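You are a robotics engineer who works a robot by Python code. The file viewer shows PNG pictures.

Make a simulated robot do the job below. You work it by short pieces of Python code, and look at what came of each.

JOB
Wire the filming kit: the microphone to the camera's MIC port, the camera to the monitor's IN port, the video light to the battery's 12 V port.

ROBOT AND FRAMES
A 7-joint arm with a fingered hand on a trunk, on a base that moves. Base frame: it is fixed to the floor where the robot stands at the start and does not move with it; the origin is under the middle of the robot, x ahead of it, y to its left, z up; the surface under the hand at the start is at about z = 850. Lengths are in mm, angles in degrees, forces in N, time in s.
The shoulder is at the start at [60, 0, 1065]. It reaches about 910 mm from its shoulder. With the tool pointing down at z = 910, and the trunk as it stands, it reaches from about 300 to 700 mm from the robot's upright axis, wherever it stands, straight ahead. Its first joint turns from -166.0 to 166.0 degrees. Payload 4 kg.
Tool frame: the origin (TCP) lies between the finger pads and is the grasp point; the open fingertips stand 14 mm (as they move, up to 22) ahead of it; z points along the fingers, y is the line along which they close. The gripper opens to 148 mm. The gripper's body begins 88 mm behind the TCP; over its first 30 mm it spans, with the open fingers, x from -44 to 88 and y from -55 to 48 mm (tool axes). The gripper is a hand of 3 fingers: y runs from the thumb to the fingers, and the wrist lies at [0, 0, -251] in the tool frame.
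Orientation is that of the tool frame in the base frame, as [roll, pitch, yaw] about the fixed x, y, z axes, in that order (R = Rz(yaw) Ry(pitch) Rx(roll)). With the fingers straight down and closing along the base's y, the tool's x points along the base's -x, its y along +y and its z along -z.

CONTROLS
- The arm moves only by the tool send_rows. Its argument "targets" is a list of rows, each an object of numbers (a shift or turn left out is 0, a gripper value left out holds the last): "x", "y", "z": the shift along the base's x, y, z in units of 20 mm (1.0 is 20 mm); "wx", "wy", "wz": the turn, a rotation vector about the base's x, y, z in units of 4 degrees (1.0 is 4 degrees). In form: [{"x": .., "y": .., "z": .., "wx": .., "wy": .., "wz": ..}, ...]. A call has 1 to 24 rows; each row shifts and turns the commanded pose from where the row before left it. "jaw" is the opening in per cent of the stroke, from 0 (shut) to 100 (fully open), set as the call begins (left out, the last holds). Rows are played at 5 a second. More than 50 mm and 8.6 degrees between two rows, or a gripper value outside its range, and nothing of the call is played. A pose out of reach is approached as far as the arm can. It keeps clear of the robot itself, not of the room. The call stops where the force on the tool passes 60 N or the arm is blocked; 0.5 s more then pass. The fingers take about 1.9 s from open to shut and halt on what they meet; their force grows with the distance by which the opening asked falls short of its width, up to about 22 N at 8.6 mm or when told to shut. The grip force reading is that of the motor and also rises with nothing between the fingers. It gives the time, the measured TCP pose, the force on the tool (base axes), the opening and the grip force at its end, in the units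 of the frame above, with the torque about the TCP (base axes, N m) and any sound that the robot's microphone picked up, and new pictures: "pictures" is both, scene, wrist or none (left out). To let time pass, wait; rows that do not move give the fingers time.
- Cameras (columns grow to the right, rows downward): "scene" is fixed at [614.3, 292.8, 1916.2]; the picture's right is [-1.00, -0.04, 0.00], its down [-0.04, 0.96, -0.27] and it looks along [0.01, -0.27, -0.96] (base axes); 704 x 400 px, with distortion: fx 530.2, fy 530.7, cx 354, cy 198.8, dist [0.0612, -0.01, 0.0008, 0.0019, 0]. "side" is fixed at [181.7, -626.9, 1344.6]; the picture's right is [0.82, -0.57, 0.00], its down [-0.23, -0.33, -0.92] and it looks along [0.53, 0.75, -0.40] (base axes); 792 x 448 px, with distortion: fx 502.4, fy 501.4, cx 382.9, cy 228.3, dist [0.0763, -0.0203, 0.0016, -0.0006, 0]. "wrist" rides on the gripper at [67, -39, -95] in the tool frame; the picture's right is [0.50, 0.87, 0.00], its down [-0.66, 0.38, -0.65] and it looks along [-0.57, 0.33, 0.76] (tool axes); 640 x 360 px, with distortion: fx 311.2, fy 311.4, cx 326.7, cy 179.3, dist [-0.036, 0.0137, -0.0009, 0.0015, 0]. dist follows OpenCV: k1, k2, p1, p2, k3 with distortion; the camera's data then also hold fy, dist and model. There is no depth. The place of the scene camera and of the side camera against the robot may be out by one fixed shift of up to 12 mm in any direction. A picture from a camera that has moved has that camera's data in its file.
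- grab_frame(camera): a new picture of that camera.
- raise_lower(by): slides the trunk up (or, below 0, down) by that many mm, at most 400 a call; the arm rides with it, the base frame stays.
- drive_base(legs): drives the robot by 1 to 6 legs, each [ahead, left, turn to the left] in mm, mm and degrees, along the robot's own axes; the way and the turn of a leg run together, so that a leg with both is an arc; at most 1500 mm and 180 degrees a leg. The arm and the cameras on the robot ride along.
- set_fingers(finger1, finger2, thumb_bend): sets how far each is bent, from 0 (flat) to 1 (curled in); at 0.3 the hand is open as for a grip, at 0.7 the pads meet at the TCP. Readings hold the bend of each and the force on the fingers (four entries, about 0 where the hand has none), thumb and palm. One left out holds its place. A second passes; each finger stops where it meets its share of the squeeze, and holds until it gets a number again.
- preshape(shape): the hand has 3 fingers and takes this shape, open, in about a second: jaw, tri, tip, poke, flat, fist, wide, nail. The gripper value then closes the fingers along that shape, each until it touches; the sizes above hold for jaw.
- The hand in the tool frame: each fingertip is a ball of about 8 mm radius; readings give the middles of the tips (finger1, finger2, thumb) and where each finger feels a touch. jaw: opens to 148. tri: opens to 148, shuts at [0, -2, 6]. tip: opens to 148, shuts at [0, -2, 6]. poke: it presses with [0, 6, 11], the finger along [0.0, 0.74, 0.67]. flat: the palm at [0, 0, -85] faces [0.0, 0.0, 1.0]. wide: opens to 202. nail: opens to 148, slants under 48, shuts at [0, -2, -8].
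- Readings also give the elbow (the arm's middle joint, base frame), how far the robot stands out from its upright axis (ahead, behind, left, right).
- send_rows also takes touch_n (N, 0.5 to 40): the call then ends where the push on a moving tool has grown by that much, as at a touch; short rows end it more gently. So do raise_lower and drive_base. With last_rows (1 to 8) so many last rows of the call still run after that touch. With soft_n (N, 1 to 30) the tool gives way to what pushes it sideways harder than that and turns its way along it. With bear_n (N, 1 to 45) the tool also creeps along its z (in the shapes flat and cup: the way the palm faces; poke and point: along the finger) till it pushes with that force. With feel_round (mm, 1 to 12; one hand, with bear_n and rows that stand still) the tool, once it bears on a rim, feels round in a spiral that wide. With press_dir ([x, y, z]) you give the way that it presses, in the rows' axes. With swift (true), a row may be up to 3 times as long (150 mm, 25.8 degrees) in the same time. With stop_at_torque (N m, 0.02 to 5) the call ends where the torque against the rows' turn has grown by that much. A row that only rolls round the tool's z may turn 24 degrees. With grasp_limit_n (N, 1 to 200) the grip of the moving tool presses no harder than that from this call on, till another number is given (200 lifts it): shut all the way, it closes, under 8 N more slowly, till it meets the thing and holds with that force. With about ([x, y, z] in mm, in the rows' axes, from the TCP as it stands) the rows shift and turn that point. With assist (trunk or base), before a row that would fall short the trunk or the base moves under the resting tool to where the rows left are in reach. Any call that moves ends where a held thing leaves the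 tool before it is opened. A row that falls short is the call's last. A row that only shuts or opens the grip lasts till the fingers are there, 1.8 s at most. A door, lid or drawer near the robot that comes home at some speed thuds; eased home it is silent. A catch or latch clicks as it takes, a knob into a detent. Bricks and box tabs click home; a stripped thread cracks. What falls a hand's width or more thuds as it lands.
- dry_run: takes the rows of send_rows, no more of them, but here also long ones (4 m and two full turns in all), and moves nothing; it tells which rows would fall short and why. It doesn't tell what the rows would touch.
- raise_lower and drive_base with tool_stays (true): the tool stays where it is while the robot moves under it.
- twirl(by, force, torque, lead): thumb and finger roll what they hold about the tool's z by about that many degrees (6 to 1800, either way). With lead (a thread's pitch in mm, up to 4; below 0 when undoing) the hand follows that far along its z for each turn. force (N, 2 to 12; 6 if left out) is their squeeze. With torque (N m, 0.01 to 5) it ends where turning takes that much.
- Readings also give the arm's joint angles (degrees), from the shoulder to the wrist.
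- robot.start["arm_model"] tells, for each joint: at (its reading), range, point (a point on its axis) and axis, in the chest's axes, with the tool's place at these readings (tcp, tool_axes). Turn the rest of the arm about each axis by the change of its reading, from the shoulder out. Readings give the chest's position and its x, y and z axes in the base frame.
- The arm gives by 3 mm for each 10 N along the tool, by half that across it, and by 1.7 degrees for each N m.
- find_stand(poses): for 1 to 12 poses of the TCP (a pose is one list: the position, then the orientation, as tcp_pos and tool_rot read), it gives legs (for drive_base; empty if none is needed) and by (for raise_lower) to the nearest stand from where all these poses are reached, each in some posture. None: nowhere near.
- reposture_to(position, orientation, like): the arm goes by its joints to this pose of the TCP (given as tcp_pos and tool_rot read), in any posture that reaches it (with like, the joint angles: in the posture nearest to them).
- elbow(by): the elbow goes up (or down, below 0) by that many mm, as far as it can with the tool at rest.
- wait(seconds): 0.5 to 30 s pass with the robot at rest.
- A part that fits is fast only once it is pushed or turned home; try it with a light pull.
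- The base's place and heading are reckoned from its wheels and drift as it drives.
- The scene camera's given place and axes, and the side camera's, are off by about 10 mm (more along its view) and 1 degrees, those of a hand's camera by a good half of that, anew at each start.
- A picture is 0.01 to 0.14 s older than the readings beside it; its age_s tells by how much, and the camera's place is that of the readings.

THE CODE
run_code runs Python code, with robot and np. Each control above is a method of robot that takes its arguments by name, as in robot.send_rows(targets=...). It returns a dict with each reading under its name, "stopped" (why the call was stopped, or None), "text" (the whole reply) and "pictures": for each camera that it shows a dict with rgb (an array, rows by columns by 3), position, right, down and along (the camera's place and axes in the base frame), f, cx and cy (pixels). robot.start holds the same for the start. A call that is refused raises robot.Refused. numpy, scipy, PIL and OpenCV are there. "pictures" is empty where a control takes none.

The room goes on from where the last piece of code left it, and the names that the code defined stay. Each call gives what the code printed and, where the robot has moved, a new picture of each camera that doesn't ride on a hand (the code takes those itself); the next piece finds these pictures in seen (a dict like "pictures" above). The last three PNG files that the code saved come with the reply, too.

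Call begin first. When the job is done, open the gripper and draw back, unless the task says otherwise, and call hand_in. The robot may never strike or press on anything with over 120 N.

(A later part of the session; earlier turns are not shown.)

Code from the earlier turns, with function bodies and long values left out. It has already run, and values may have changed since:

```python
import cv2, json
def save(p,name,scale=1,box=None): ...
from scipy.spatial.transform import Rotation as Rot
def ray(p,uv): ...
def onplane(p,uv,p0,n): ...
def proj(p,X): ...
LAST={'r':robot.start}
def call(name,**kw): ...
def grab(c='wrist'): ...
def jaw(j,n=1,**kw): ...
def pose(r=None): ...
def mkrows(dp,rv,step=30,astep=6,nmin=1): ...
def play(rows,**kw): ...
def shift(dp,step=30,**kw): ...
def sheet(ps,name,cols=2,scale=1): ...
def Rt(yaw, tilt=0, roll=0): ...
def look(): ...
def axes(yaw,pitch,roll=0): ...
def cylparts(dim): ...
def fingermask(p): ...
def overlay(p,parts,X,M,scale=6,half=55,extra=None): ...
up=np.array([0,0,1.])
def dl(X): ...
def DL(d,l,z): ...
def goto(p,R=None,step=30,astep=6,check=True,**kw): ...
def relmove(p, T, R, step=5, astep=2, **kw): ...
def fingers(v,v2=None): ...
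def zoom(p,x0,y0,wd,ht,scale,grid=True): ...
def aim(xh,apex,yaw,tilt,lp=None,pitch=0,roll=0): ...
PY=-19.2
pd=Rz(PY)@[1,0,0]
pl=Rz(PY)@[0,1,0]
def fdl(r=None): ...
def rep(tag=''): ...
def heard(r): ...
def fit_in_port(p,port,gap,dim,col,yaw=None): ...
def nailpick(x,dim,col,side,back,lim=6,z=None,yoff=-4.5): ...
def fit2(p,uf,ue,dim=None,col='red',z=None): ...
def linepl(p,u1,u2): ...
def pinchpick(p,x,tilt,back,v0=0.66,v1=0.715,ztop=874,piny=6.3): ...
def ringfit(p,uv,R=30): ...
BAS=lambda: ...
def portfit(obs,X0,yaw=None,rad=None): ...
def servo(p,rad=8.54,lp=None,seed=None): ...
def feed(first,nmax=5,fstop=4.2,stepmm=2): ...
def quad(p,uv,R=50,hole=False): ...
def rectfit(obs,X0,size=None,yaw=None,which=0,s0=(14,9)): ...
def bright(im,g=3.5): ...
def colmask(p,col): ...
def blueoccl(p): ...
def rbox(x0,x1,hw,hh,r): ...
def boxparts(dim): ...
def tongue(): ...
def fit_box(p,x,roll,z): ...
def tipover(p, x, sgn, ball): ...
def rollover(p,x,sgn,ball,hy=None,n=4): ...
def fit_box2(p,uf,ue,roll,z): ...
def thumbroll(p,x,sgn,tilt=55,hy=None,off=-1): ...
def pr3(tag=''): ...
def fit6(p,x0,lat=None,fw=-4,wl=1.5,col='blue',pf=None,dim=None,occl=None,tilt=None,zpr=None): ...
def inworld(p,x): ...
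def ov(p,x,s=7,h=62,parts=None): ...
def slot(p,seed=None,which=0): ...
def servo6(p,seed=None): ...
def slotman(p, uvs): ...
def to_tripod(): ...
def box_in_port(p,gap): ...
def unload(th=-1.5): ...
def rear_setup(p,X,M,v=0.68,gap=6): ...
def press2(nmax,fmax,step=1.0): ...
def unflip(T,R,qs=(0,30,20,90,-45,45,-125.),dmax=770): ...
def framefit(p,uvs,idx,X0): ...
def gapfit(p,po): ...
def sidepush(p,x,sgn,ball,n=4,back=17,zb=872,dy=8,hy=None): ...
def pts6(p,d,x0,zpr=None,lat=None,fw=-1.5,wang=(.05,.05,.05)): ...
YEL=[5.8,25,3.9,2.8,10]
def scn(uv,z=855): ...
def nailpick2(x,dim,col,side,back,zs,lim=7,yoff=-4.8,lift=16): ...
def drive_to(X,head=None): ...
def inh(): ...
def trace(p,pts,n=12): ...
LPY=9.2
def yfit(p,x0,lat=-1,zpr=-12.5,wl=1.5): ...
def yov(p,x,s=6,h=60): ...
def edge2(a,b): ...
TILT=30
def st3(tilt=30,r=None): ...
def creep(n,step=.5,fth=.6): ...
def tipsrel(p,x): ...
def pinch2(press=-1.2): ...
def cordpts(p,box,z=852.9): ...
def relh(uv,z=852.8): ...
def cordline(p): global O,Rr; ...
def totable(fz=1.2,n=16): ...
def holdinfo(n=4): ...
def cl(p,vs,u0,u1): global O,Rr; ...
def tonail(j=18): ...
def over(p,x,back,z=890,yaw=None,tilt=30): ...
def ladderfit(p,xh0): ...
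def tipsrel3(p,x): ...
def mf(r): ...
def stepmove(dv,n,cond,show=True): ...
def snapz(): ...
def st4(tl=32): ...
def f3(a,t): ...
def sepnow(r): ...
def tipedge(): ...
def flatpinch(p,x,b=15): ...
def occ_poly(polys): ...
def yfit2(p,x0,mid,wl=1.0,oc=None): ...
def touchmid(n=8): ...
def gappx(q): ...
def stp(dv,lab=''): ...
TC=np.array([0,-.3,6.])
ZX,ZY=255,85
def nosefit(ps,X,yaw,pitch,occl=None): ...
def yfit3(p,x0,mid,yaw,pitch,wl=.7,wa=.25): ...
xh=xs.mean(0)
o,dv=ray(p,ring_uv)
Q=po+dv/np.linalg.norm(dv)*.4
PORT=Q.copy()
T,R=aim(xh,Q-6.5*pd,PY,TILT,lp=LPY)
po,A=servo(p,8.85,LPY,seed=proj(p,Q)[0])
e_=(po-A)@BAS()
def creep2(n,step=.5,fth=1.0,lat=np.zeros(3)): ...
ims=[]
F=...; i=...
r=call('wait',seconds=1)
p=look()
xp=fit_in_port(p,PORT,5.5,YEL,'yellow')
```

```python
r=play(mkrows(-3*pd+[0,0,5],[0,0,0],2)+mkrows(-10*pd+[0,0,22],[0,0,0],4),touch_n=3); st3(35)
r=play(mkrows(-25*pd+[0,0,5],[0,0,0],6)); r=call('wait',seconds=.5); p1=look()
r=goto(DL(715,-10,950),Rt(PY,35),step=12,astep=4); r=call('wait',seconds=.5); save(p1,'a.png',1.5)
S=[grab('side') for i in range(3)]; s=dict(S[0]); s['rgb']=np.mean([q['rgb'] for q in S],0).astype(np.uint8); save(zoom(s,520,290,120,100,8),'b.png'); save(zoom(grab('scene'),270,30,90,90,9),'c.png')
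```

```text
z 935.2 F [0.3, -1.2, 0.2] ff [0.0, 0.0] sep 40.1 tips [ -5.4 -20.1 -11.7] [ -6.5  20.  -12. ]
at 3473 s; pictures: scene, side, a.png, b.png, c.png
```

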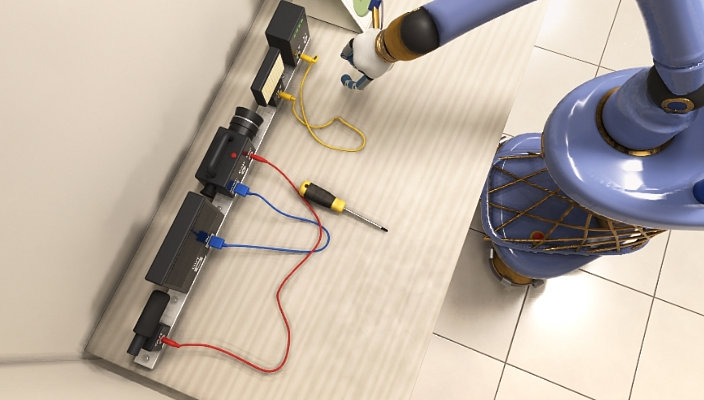

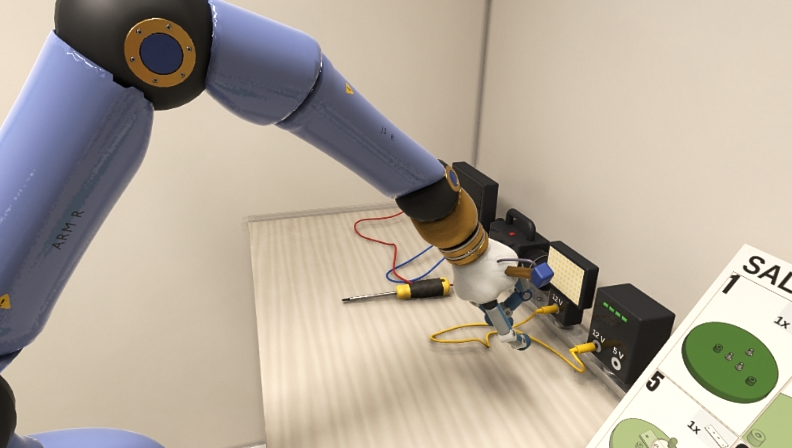

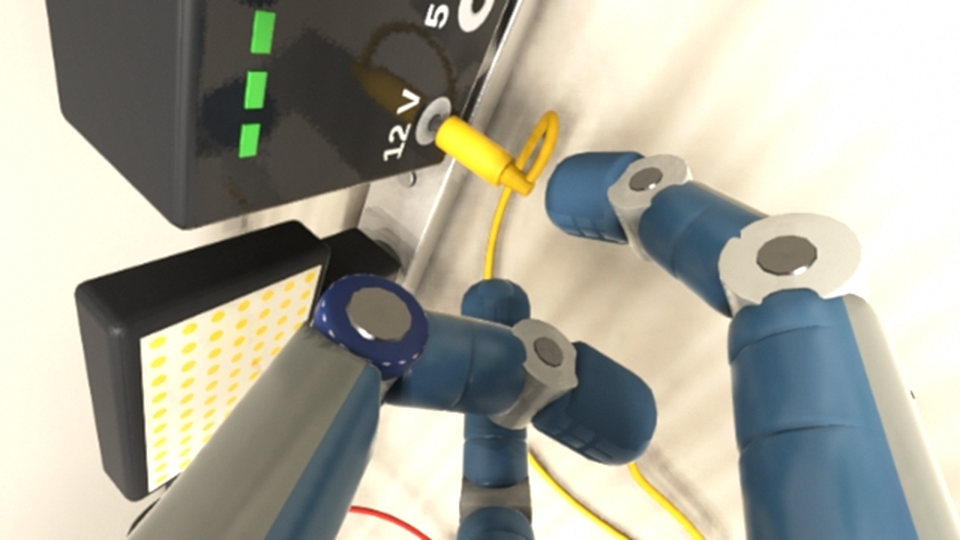

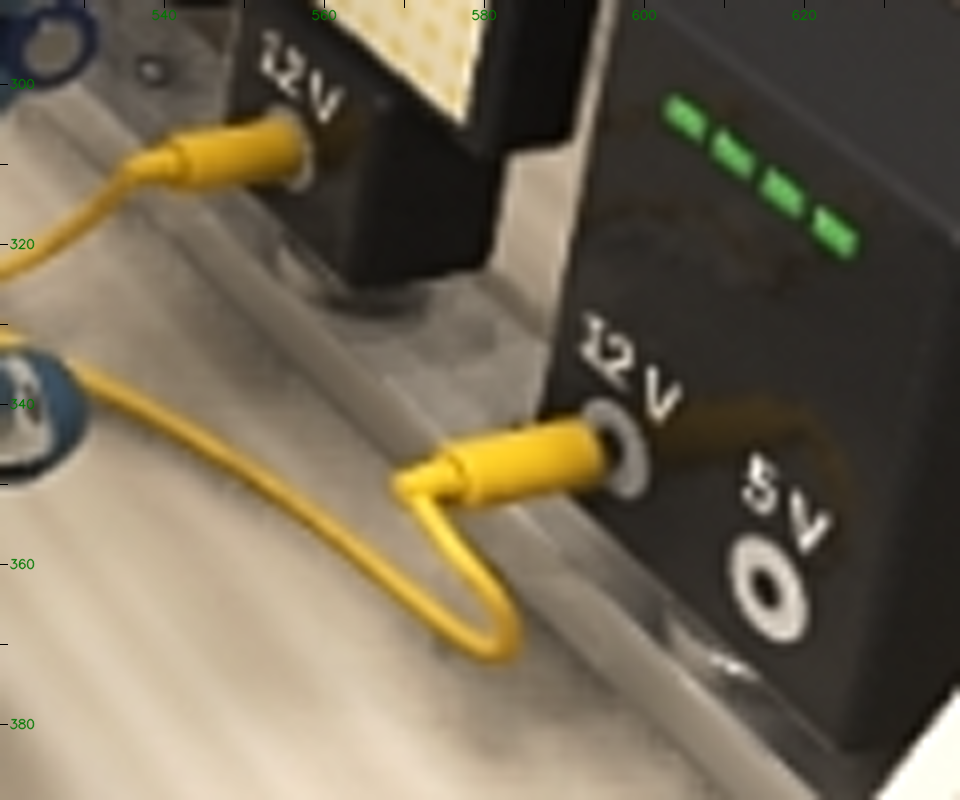

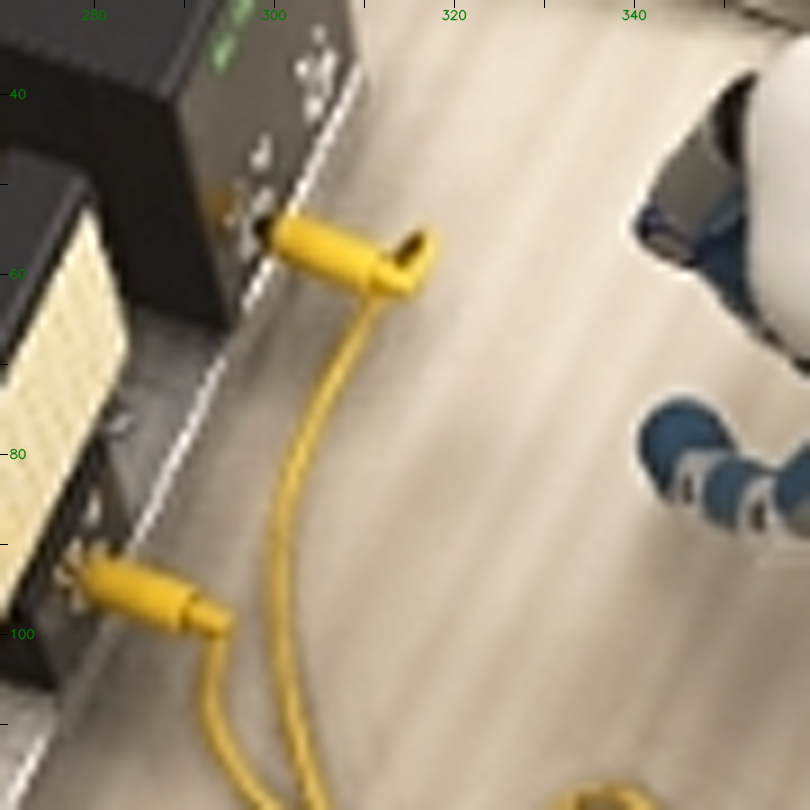

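```python
to_tripod(); r=jaw(28,2)
for t in (45,60,68,75):
    r=goto(DL(712,-15,950),Rt(PY,t),step=12,astep=4); print(t,r['joint angles'])
Rg=Rt(PY,75); G=PORT+BAS()@np.array([-6.5-17,0,.3])
r=goto(G-Rg@TC-25*pd+[0,0,38],Rg,step=8); r=call('wait',seconds=.6); p=look(); save(p,'a.png',1.5); print(r['fingertips'])
OCC2=lambda q:fingermask(q)
xp=fit_in_port(p,PORT,6.5,YEL,'yellow'); save(overlay(p,cylparts(YEL),xp[:3],axes(*xp[3:5]),5,60,extra=[PORT]),'b.png')
```

```text
[[22.4, 12.0, 5.9], [-22.3, 13.1, 6.8], [-0.5, -24.7, 6.7]] tip
45 [-4.5, 26.0, -7.2, 110.3, -84.3, 10.5, -80.8]
60 [-55.0, 57.9, -72.7, 120.3, -32.0, -30.0, -97.2]
68 [-58.2, 68.9, -75.7, 123.3, -17.5, -37.0, -99.6]
75 [-60.5, 78.0, -76.7, 124.9, -4.7, -40.7, -100.0]
[[24.8, 14.0, 6.6], [-25.3, 14.2, 5.8], [-0.3, -28.5, 5.9]]
front rel. port [-3.9  1.2  1.7] yaw,pitch [-20.5   7.8]
at 3487 s; pictures: scene, side, a.png, b.png
```

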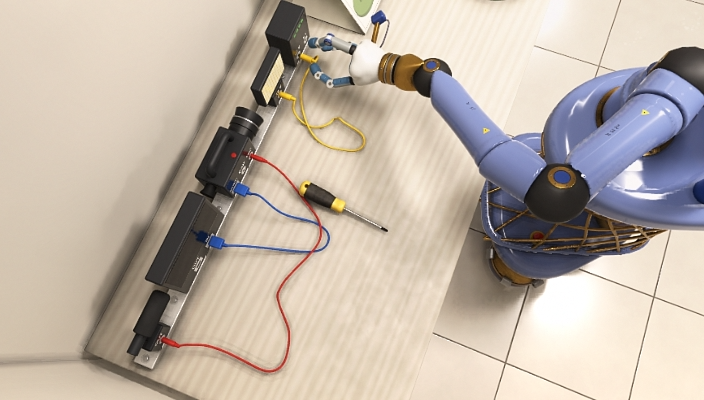

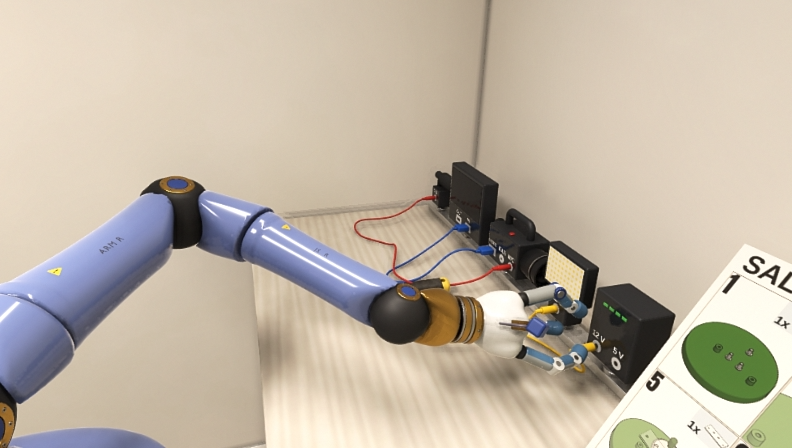

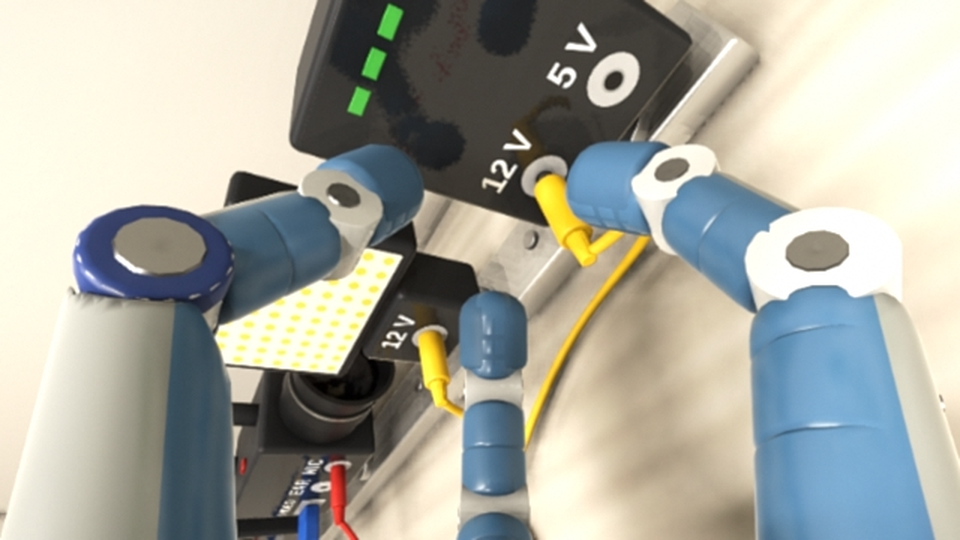

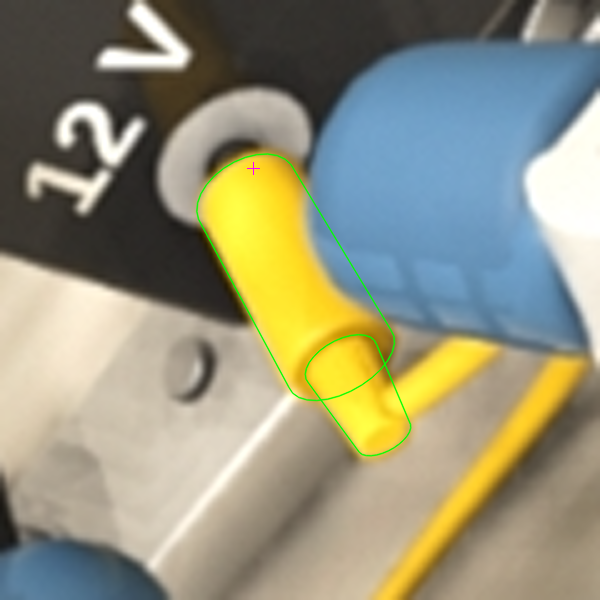

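```python
print(LAST['r']['elbow'])
c=proj(p,np.vstack(cylparts(YEL))@axes(*xp[3:5]).T+xp[:3]); cc=((c.min(0)+c.max(0))/2).astype(int)-60
uv=cc+(np.array([234,158])+.5)/5-.5; Q=onplane(p,uv,PORT,pd); print(dl(Q),dl(PORT))
PORT=(Q*2+PORT)/3; G=PORT+BAS()@np.array([-6.3-17,0,0])
r=relmove(p,G-Rg@TC+[0,0,36],Rg,step=4,touch_n=3); r=call('wait',seconds=.5); p=look(); ims=[zoom(p,240,50,210,170,2.5,False)]
r=relmove(p,G-Rg@TC+[0,0,14],Rg,step=3,touch_n=2); r=call('wait',seconds=.5); p=look(); ims.append(zoom(p,240,50,210,170,2.5,False)); print(r['finger forces'],fdl())
sheet(ims,'a.png')
```

```text
[309.8, 44.4, 1092.6]
[835.5 -21.7 899.9] [835.5 -21.3 896.8]
[0.0, 0.0, 0.0, 0.1, 0.0, 0.0] [0.  0.1 0.5]
at 3491 s; pictures: scene, side, a.png
```

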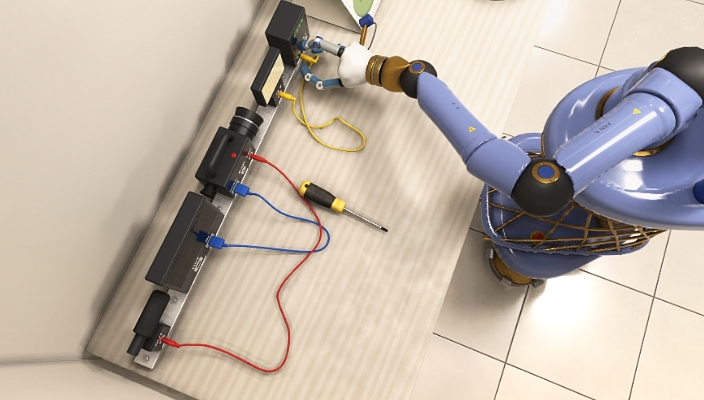

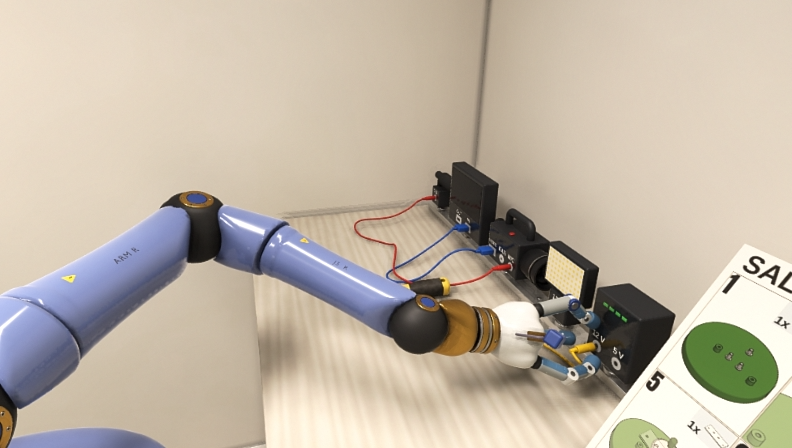

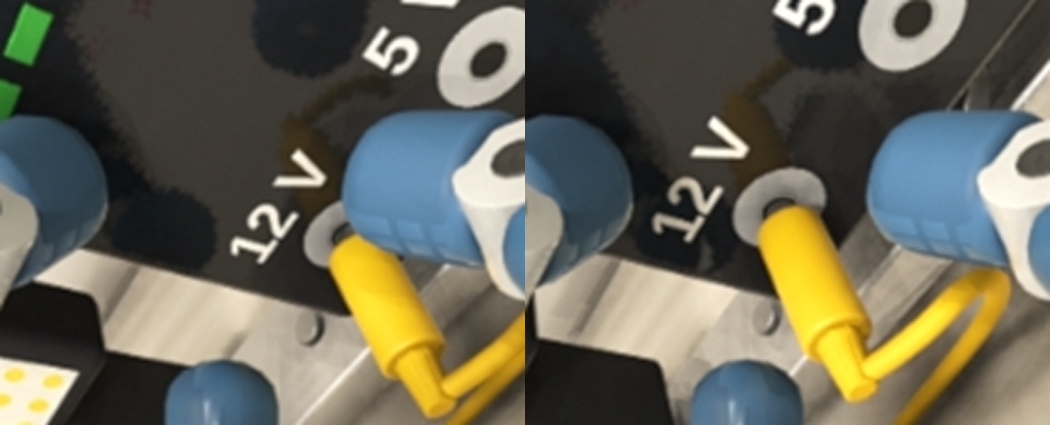

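```python
r=relmove(p,G-Rg@TC,Rg,step=2,touch_n=2); r=call('wait',seconds=.6); p=look(); print(r['finger forces'],fdl())
xp=fit_in_port(p,PORT,6.3,YEL,'yellow'); C=p['tcpc']+p['Rc']@TC; print('centre rel plug',((C-xp[:3])@axes(xp[3],xp[4])).round(1), ((C-PORT)@BAS()).round(1))
tw=p['tcpc']+np.array(r['fingertips'])@p['Rc'].T
save(overlay(p,cylparts(YEL),xp[:3],axes(*xp[3:5]),4,100,extra=[C,PORT]+list(tw)),'a.png'); save(zoom(grab('side'),550,310,80,75,9),'b.png')
```

```text
[0.0, 0.0, 0.1, 0.0, 0.1, 0.0] [ 0.2  0.3 -0.1]
front rel. port [-6.2 -1.2  1. ] yaw,pitch [-19.6   5.3]
centre rel plug [-17.    0.7  -0.5] [-23.   -0.4  -1.1]
at 3494 s; pictures: scene, side, a.png, b.png
```

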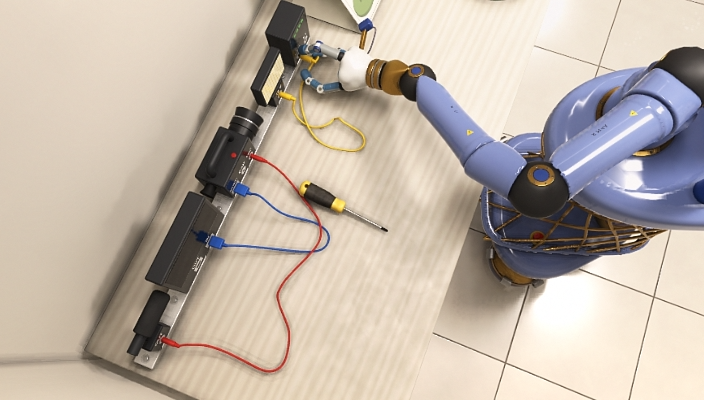

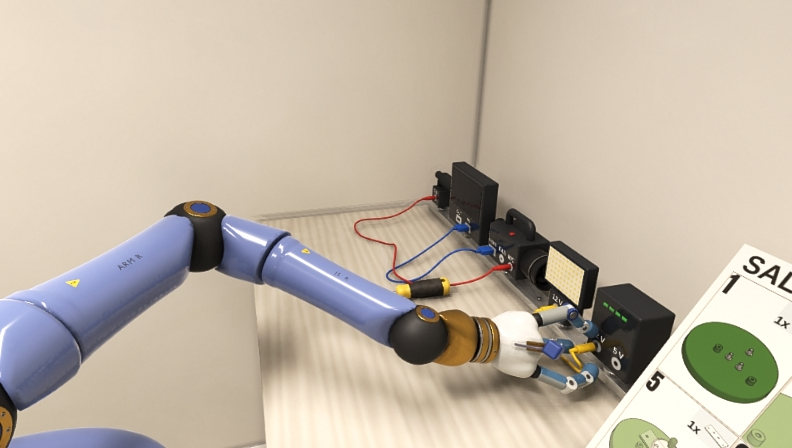

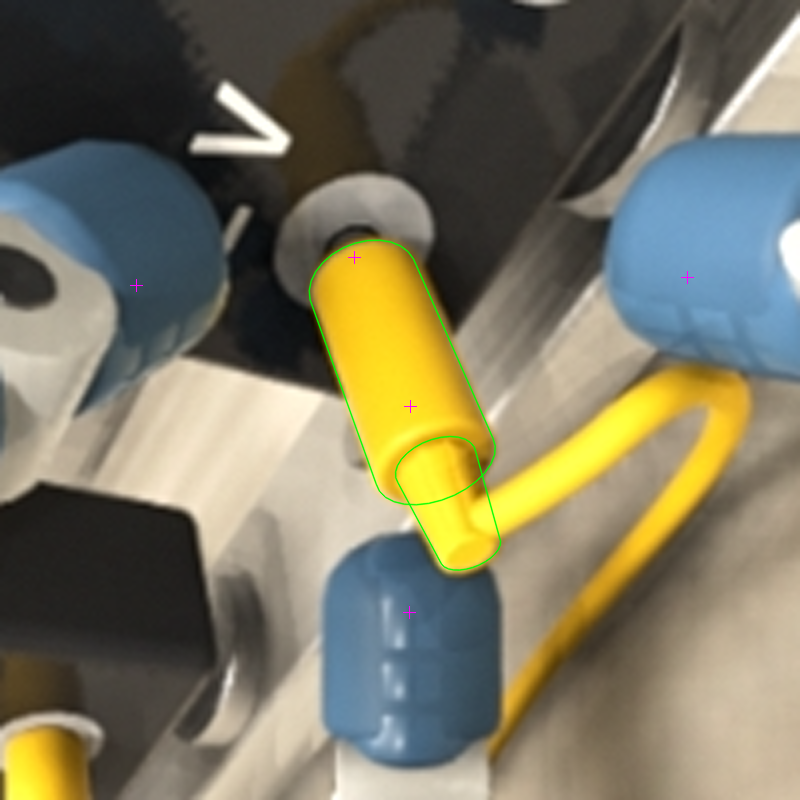

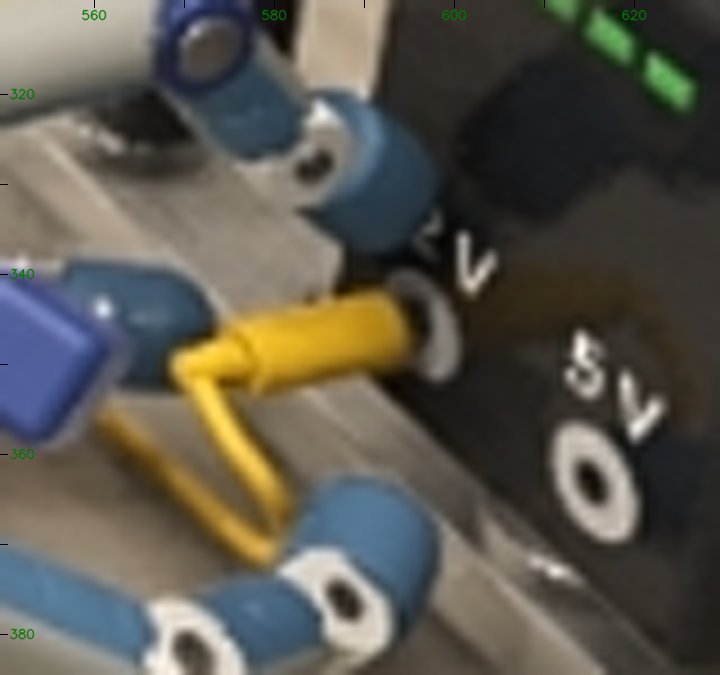

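```python
r=shift(np.array([0,0,.7])-.4*pl,step=1); ims=[]
r=jaw(13,3,grasp_limit_n=6); print(r['fingertips'],r['finger forces'],fdl()); ims.append(zoom(grab(),ZX,ZY,170,150,3,False))
r=call('send_rows',targets=[{}]*6,jaw=0,grasp_limit_n=6); r=call('wait',seconds=.6); print(r['fingertips'],r['finger forces'],fdl(),r['touch']); ims.append(zoom(grab(),ZX,ZY,170,150,3,False)); sheet(ims,'a.png')
```

```text
[[16.4, 8.9, 5.9], [-15.4, 8.8, 6.3], [0.7, -17.0, 5.9]] [0.0, 0.0, 0.0, 0.0, 0.1, 0.0] [ 0.4 -0.2 -0.4]
[[6.1, 3.1, 6.9], [-11.2, 6.6, 4.7], [0.7, -14.8, 5.8]] [4.5, 4.6, 0.0, 0.0, 5.7, 0.1] [ 1.6 -1.6  0.1] [[0.8, -1.2, 6.7], [-8.6, 2.8, 4.2], [-2.0, -8.6, 7.2]]
at 3498 s; pictures: scene, side, a.png
```

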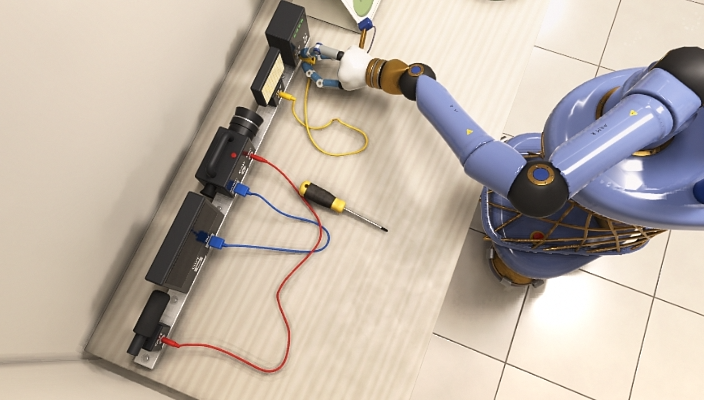

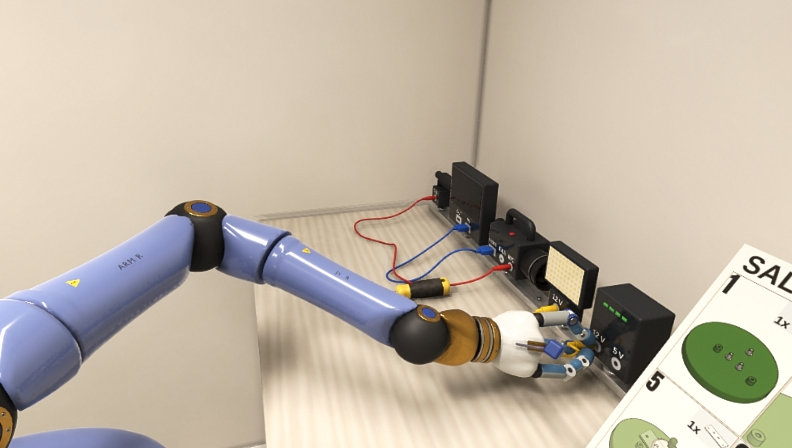

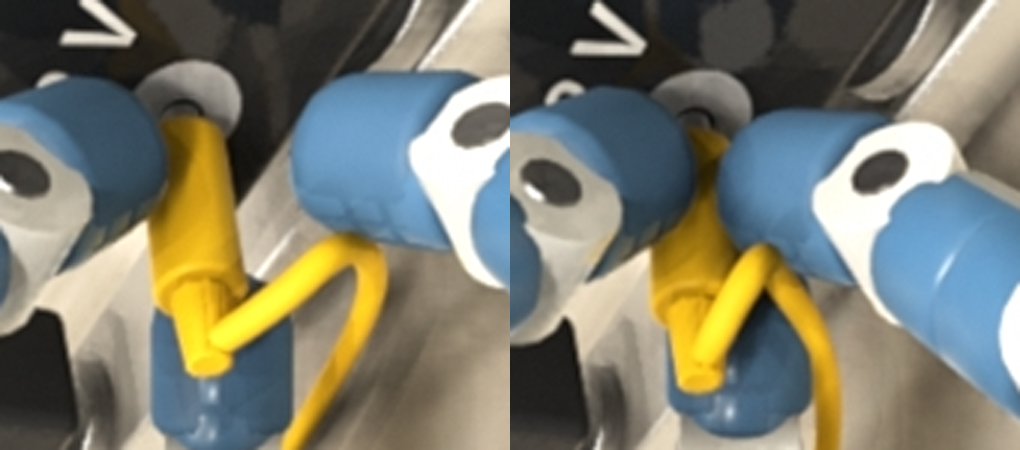

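```python
ps=[look() for i in range(3)]; p=dict(ps[-1]); p['rgb']=np.mean([q['rgb'] for q in ps],0).astype(np.uint8)
tt=np.mean([call('send_rows',targets=[{}])['touch'] for i in range(5)],0); print(tt.round(1)); Cw=p['tcpc']+p['Rc']@tt.mean(0); print('grip centre rel port',((Cw-PORT)@BAS()).round(1),fdl())
save(zoom(p,270,85,110,140,7),'a.png'); save(zoom(grab('side'),550,310,80,75,9),'b.png'); save(zoom(grab('scene'),280,35,50,50,14),'c.png')
```

```text
[[ 1.3 -1.   7.2]
 [-7.5  2.1  4. ]
 [-1.9 -9.2  7.1]]
grip centre rel port [-21.2   2.4   0.7] [ 1.7 -1.6 -0.2]
at 3500 s; pictures: scene, side, a.png, b.png, c.png
```

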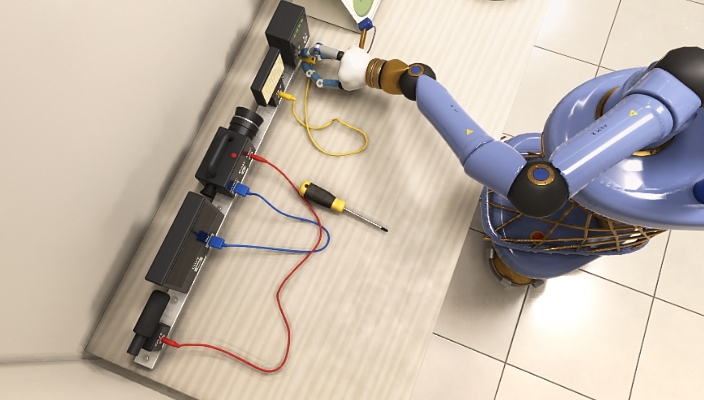

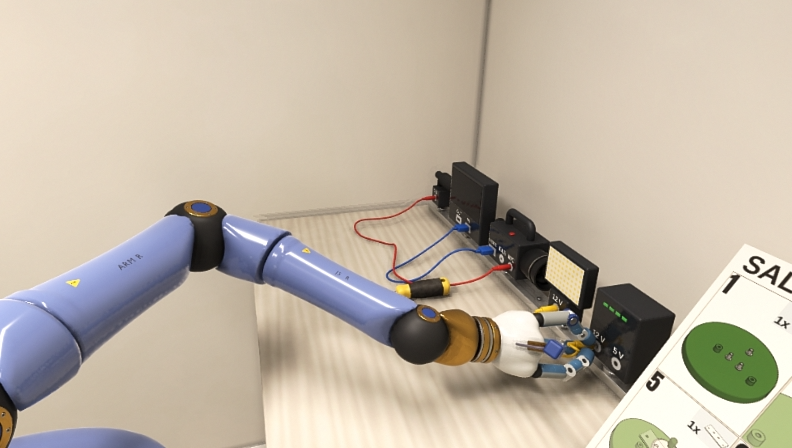

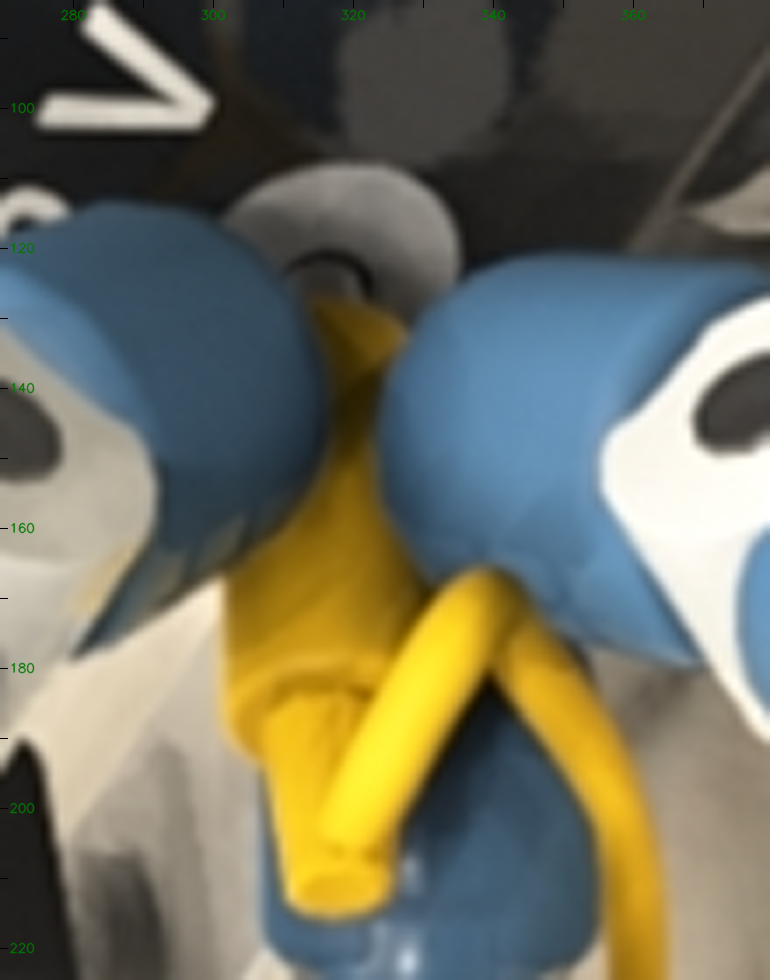

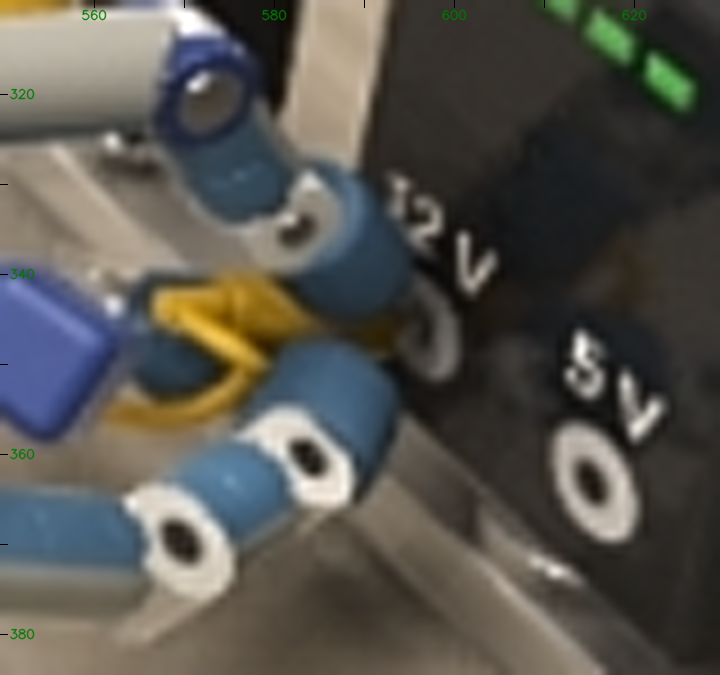

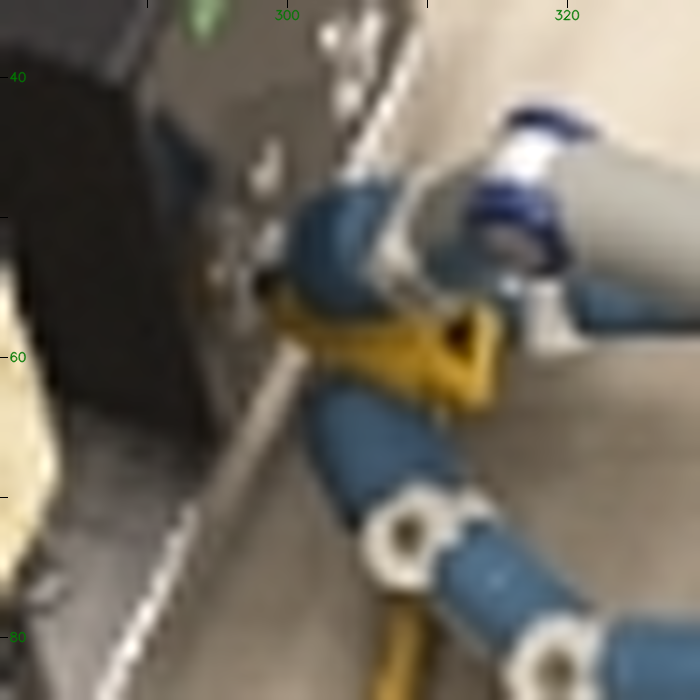

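```python
Qp=onplane(p,(316.3,127.5),PORT,pd); print('port',dl(Qp)); s=grab('side'); off=np.array([596.2,345.6])-proj(s,Qp)[0]
o,dv=ray(p,(316.7,211.7)); dv=dv/np.linalg.norm(dv)
for t in np.arange(78,112,4):
    Xt=o+dv*t; print(t,((Xt-Qp)@BAS()).round(1),round(np.linalg.norm(Xt-Qp),1),(proj(s,Xt)[0]+off).round(1))
print(((Cw-Qp)@BAS()).round(1))
```

```text
port [835.5 -21.4 897.4]
78 [-59.3 -14.5  21.4] 64.7 [567.9 345.6]
82 [-57.  -11.8  19.4] 61.4 [568.  345.4]
86 [-54.8  -9.2  17.4] 58.2 [568.1 345.2]
90 [-52.5  -6.6  15.4] 55.1 [568.2 345. ]
94 [-50.3  -3.9  13.4] 52.2 [568.3 344.9]
98 [-48.   -1.3  11.4] 49.4 [568.4 344.7]
102 [-45.8   1.4   9.4] 46.8 [568.5 344.5]
106 [-43.5   4.    7.4] 44.3 [568.6 344.3]
110 [-41.3   6.6   5.4] 42.2 [568.7 344.1]
[-21.2   2.2   2.2]
at 3500 s; pictures: none, as the robot has not moved
```

```python
PORT=Qp.copy(); ims=[]
def show(lab):
    r=LAST['r']; print(lab,'F',fdl(),'ff',np.array(r['finger forces'])[[0,1,4,5]],r.get('heard',''),r['stopped'] or ''); ims.append(zoom(grab(),265,85,120,140,3,False))
for i in range(4):
    r=call('send_rows',targets=mkrows(.7*pd-.3*pl,[0,0,0],.8)+[{}]*3)
    if fdl()[0]<-1.2: break
show('in')
for i in range(4):
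    T0,R0=pose(); rv=np.array([0,0,1.5])+(-pl)*.75; Rr_=Rot.from_rotvec(rv,degrees=True).as_matrix()
    dp=(Rr_-np.eye(3))@(T0-PORT)+.35*pd-.25*pl-.4*up
    r=call('send_rows',targets=mkrows(dp,rv,1,.8)+[{}]*3); show(i)
sheet(ims,'a.png',5,.8); print(LAST['r']['tool_rot'])
```

```text
in F [-2.3 -0.3  0.3] ff [5.1 4.6 6.4 0. ]  
0 F [-1.8 -1.3  0.3] ff [5.6 4.4 5.9 0. ]  
1 F [-3.4 -0.9  1.1] ff [5.7 4.4 6.8 0.1]  
2 F [-2.8 -0.9  1.2] ff [5.4 4.1 6.7 0. ]  
3 F [-3.4 -0.5  1.6] ff [5.3 4.4 7.4 0. ]  
[-101.9, 0.2, -103.0]
at 3508 s; pictures: scene, side, a.png
```

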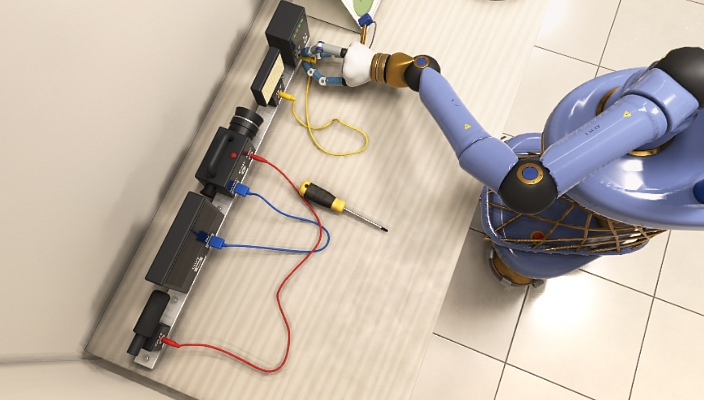

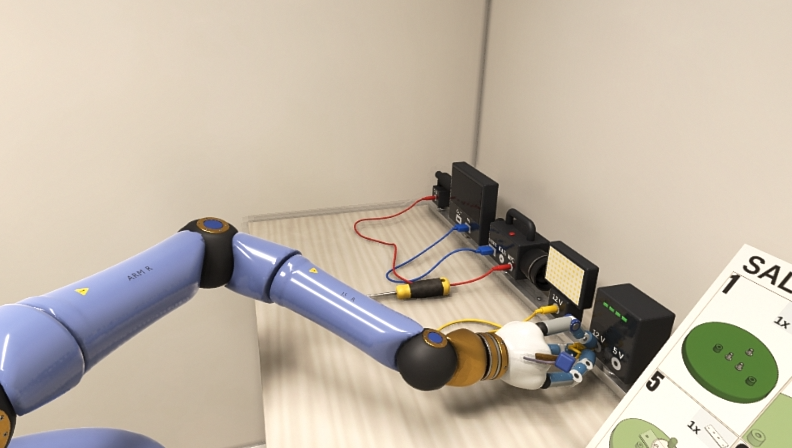

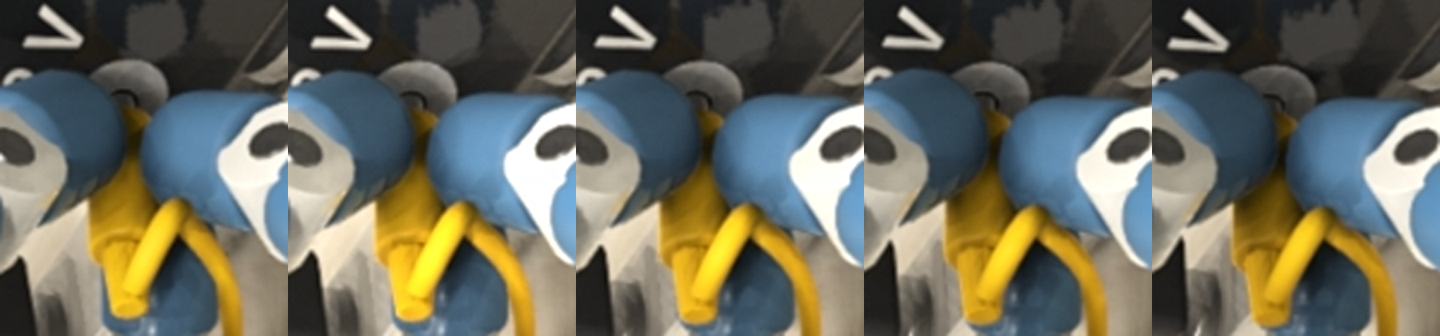

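```python
ps=[look() for i in range(3)]; p=dict(ps[-1]); p['rgb']=np.mean([q['rgb'] for q in ps],0).astype(np.uint8)
tt=np.mean([call('send_rows',targets=[{}])['touch'] for i in range(4)],0); print(tt.round(1)); Cw=p['tcpc']+p['Rc']@tt.mean(0); print('grip centre rel port',((Cw-PORT)@BAS()).round(1),fdl())
im=zoom(p,270,85,110,140,7)
for Xm,c_ in [(PORT,(255,0,255)),(PORT-41*pd,(0,255,0))]:
    u=(proj(p,Xm)[0]-[270,85]+.5)*7-.5; cv2.drawMarker(im,(int(u[0]),int(u[1])),c_,cv2.MARKER_CROSS,14,1)
save(im,'a.png'); save(zoom(grab('side'),550,310,80,75,9),'b.png'); save(zoom(grab('scene'),280,35,50,50,14),'c.png')
```

```text
[[ -0.9  -1.2   6. ]
 [ -7.9   2.1   3.9]
 [ -2.5 -10.2   7. ]]
grip centre rel port [-21.1   0.5   2.7] [-2.8 -0.4  2.4]
at 3509 s; pictures: scene, side, a.png, b.png, c.png
```

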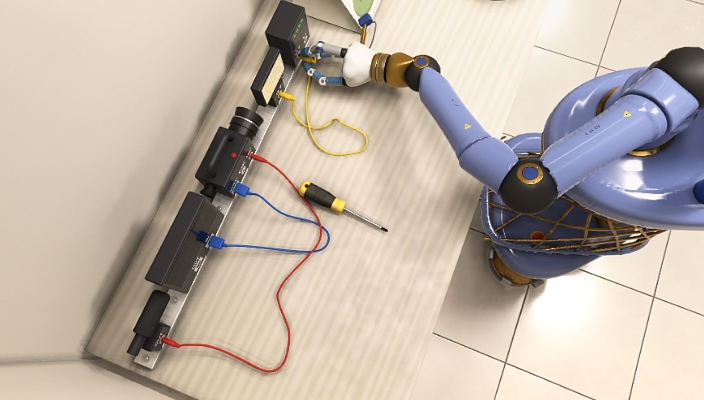

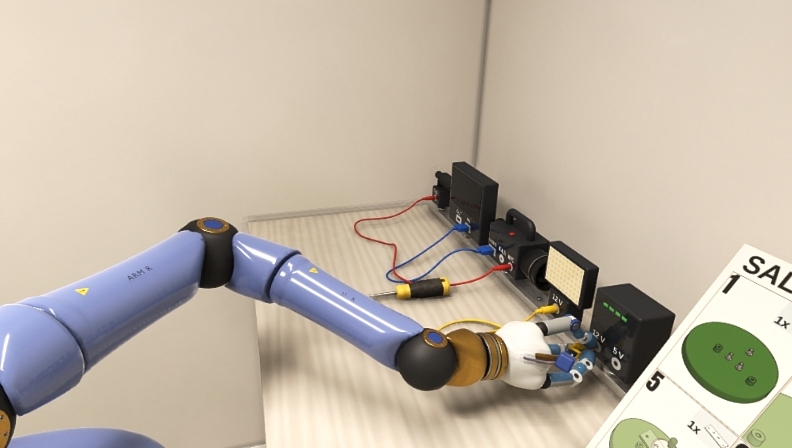

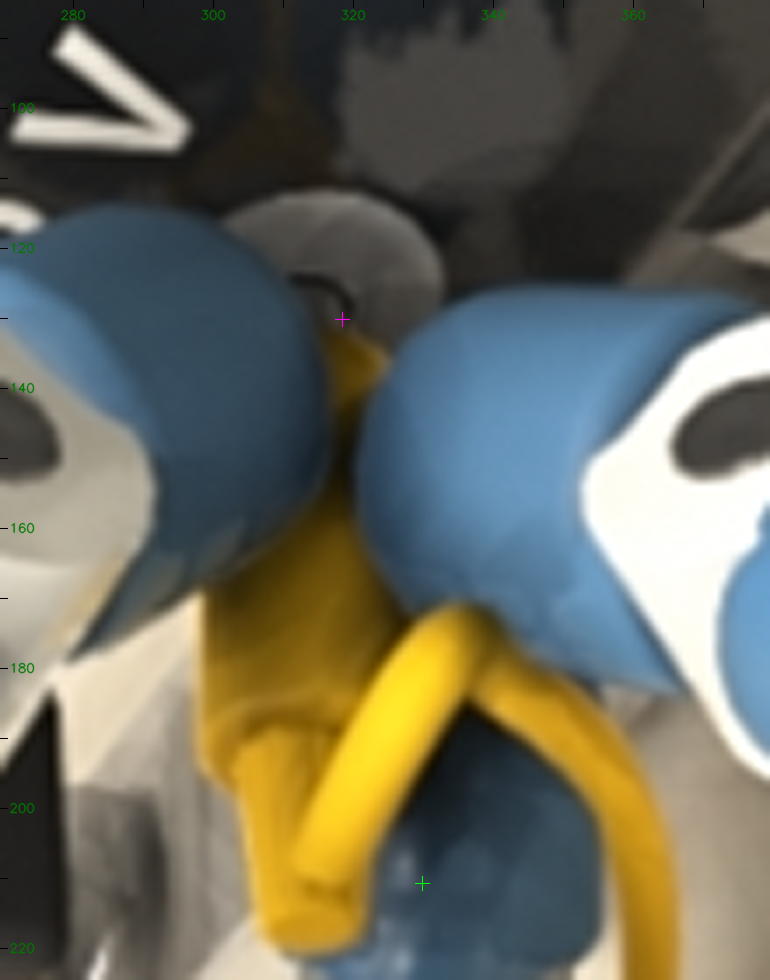

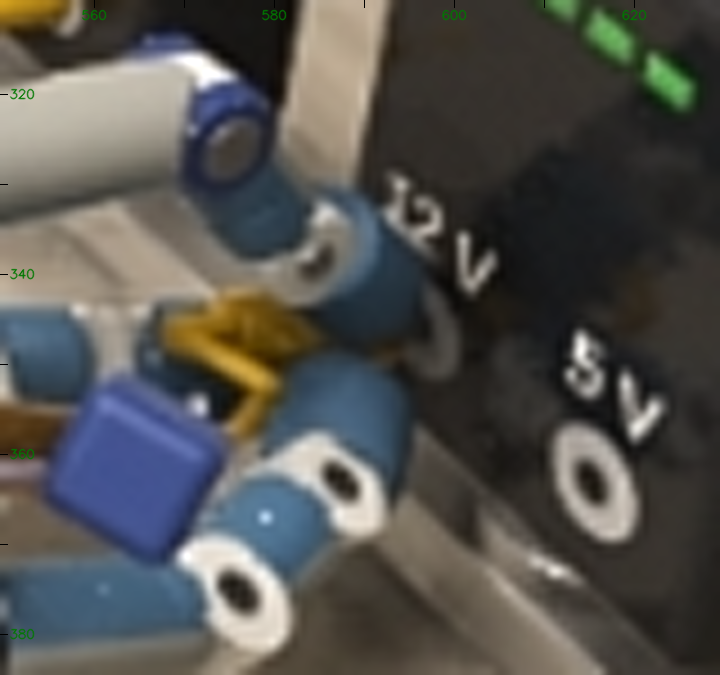

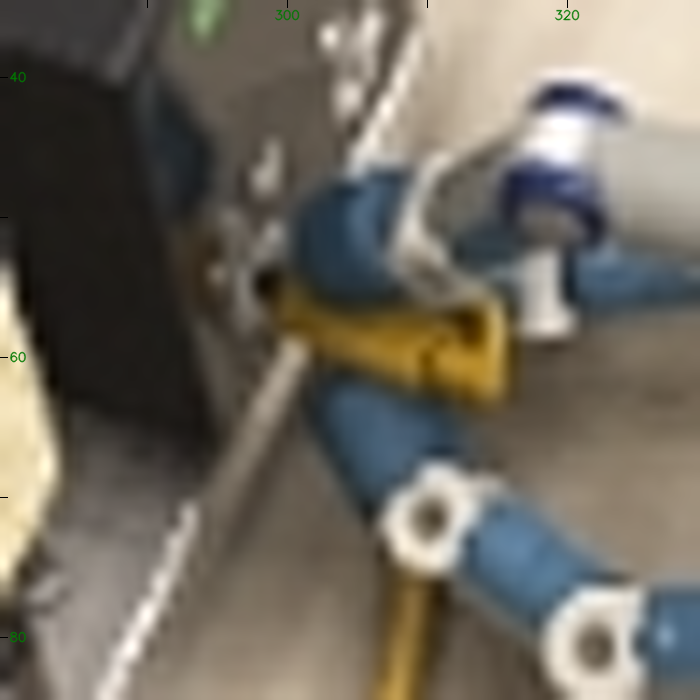

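```python
ims=[]
for i in range(3):
    r=call('send_rows',targets=mkrows(.8*pd,[0,0,0],.8)+[{}]*2); show(i)
    if fdl()[0]<-5: break
for i in range(6):
    r=call('send_rows',targets=mkrows(-.8*pd+np.clip(fdl()[2]*.2,-.4,.4)*up,[0,0,0],.9)+[{}]*2)
    if fdl()[0]>-1.8: break
show('unl'); r=jaw(22,4); r=call('wait',seconds=.6); heard(r); show('open'); p=look(); sheet(ims,'a.png',5,.8)
xp=fit_in_port(p,PORT,6.3,YEL,'yellow'); C=p['tcpc']+p['Rc']@TC; print('centre rel plug',((C-xp[:3])@axes(xp[3],xp[4])).round(1), ((C-PORT)@BAS()).round(1))
save(overlay(p,cylparts(YEL),xp[:3],axes(*xp[3:5]),4,100,extra=[C,PORT]),'b.png'); save(zoom(grab('side'),550,310,80,75,9),'c.png')
```

```text
0 F [-3.4  0.3  1.8] ff [5.1 4.4 7.7 0. ]  
1 F [-4.1  0.1  1.8] ff [5.  4.5 7.3 0. ]  
2 F [-4.5 -0.8  1.4] ff [5.4 4.4 7.4 0.1]  
unl F [-1.2 -1.1  1.2] ff [3.8 3.3 5.4 0.1]  
open F [-0.1 -0.1 -0.3] ff [0.1 0.  0.  0. ]  
front rel. port [-4.4  0.7  2.8] yaw,pitch [-25.7  -1.2]
centre rel plug [-14.1  -6.8  -2.5] [-19.2  -4.5   0.7]
at 3516 s; pictures: scene, side, a.png, b.png, c.png
```

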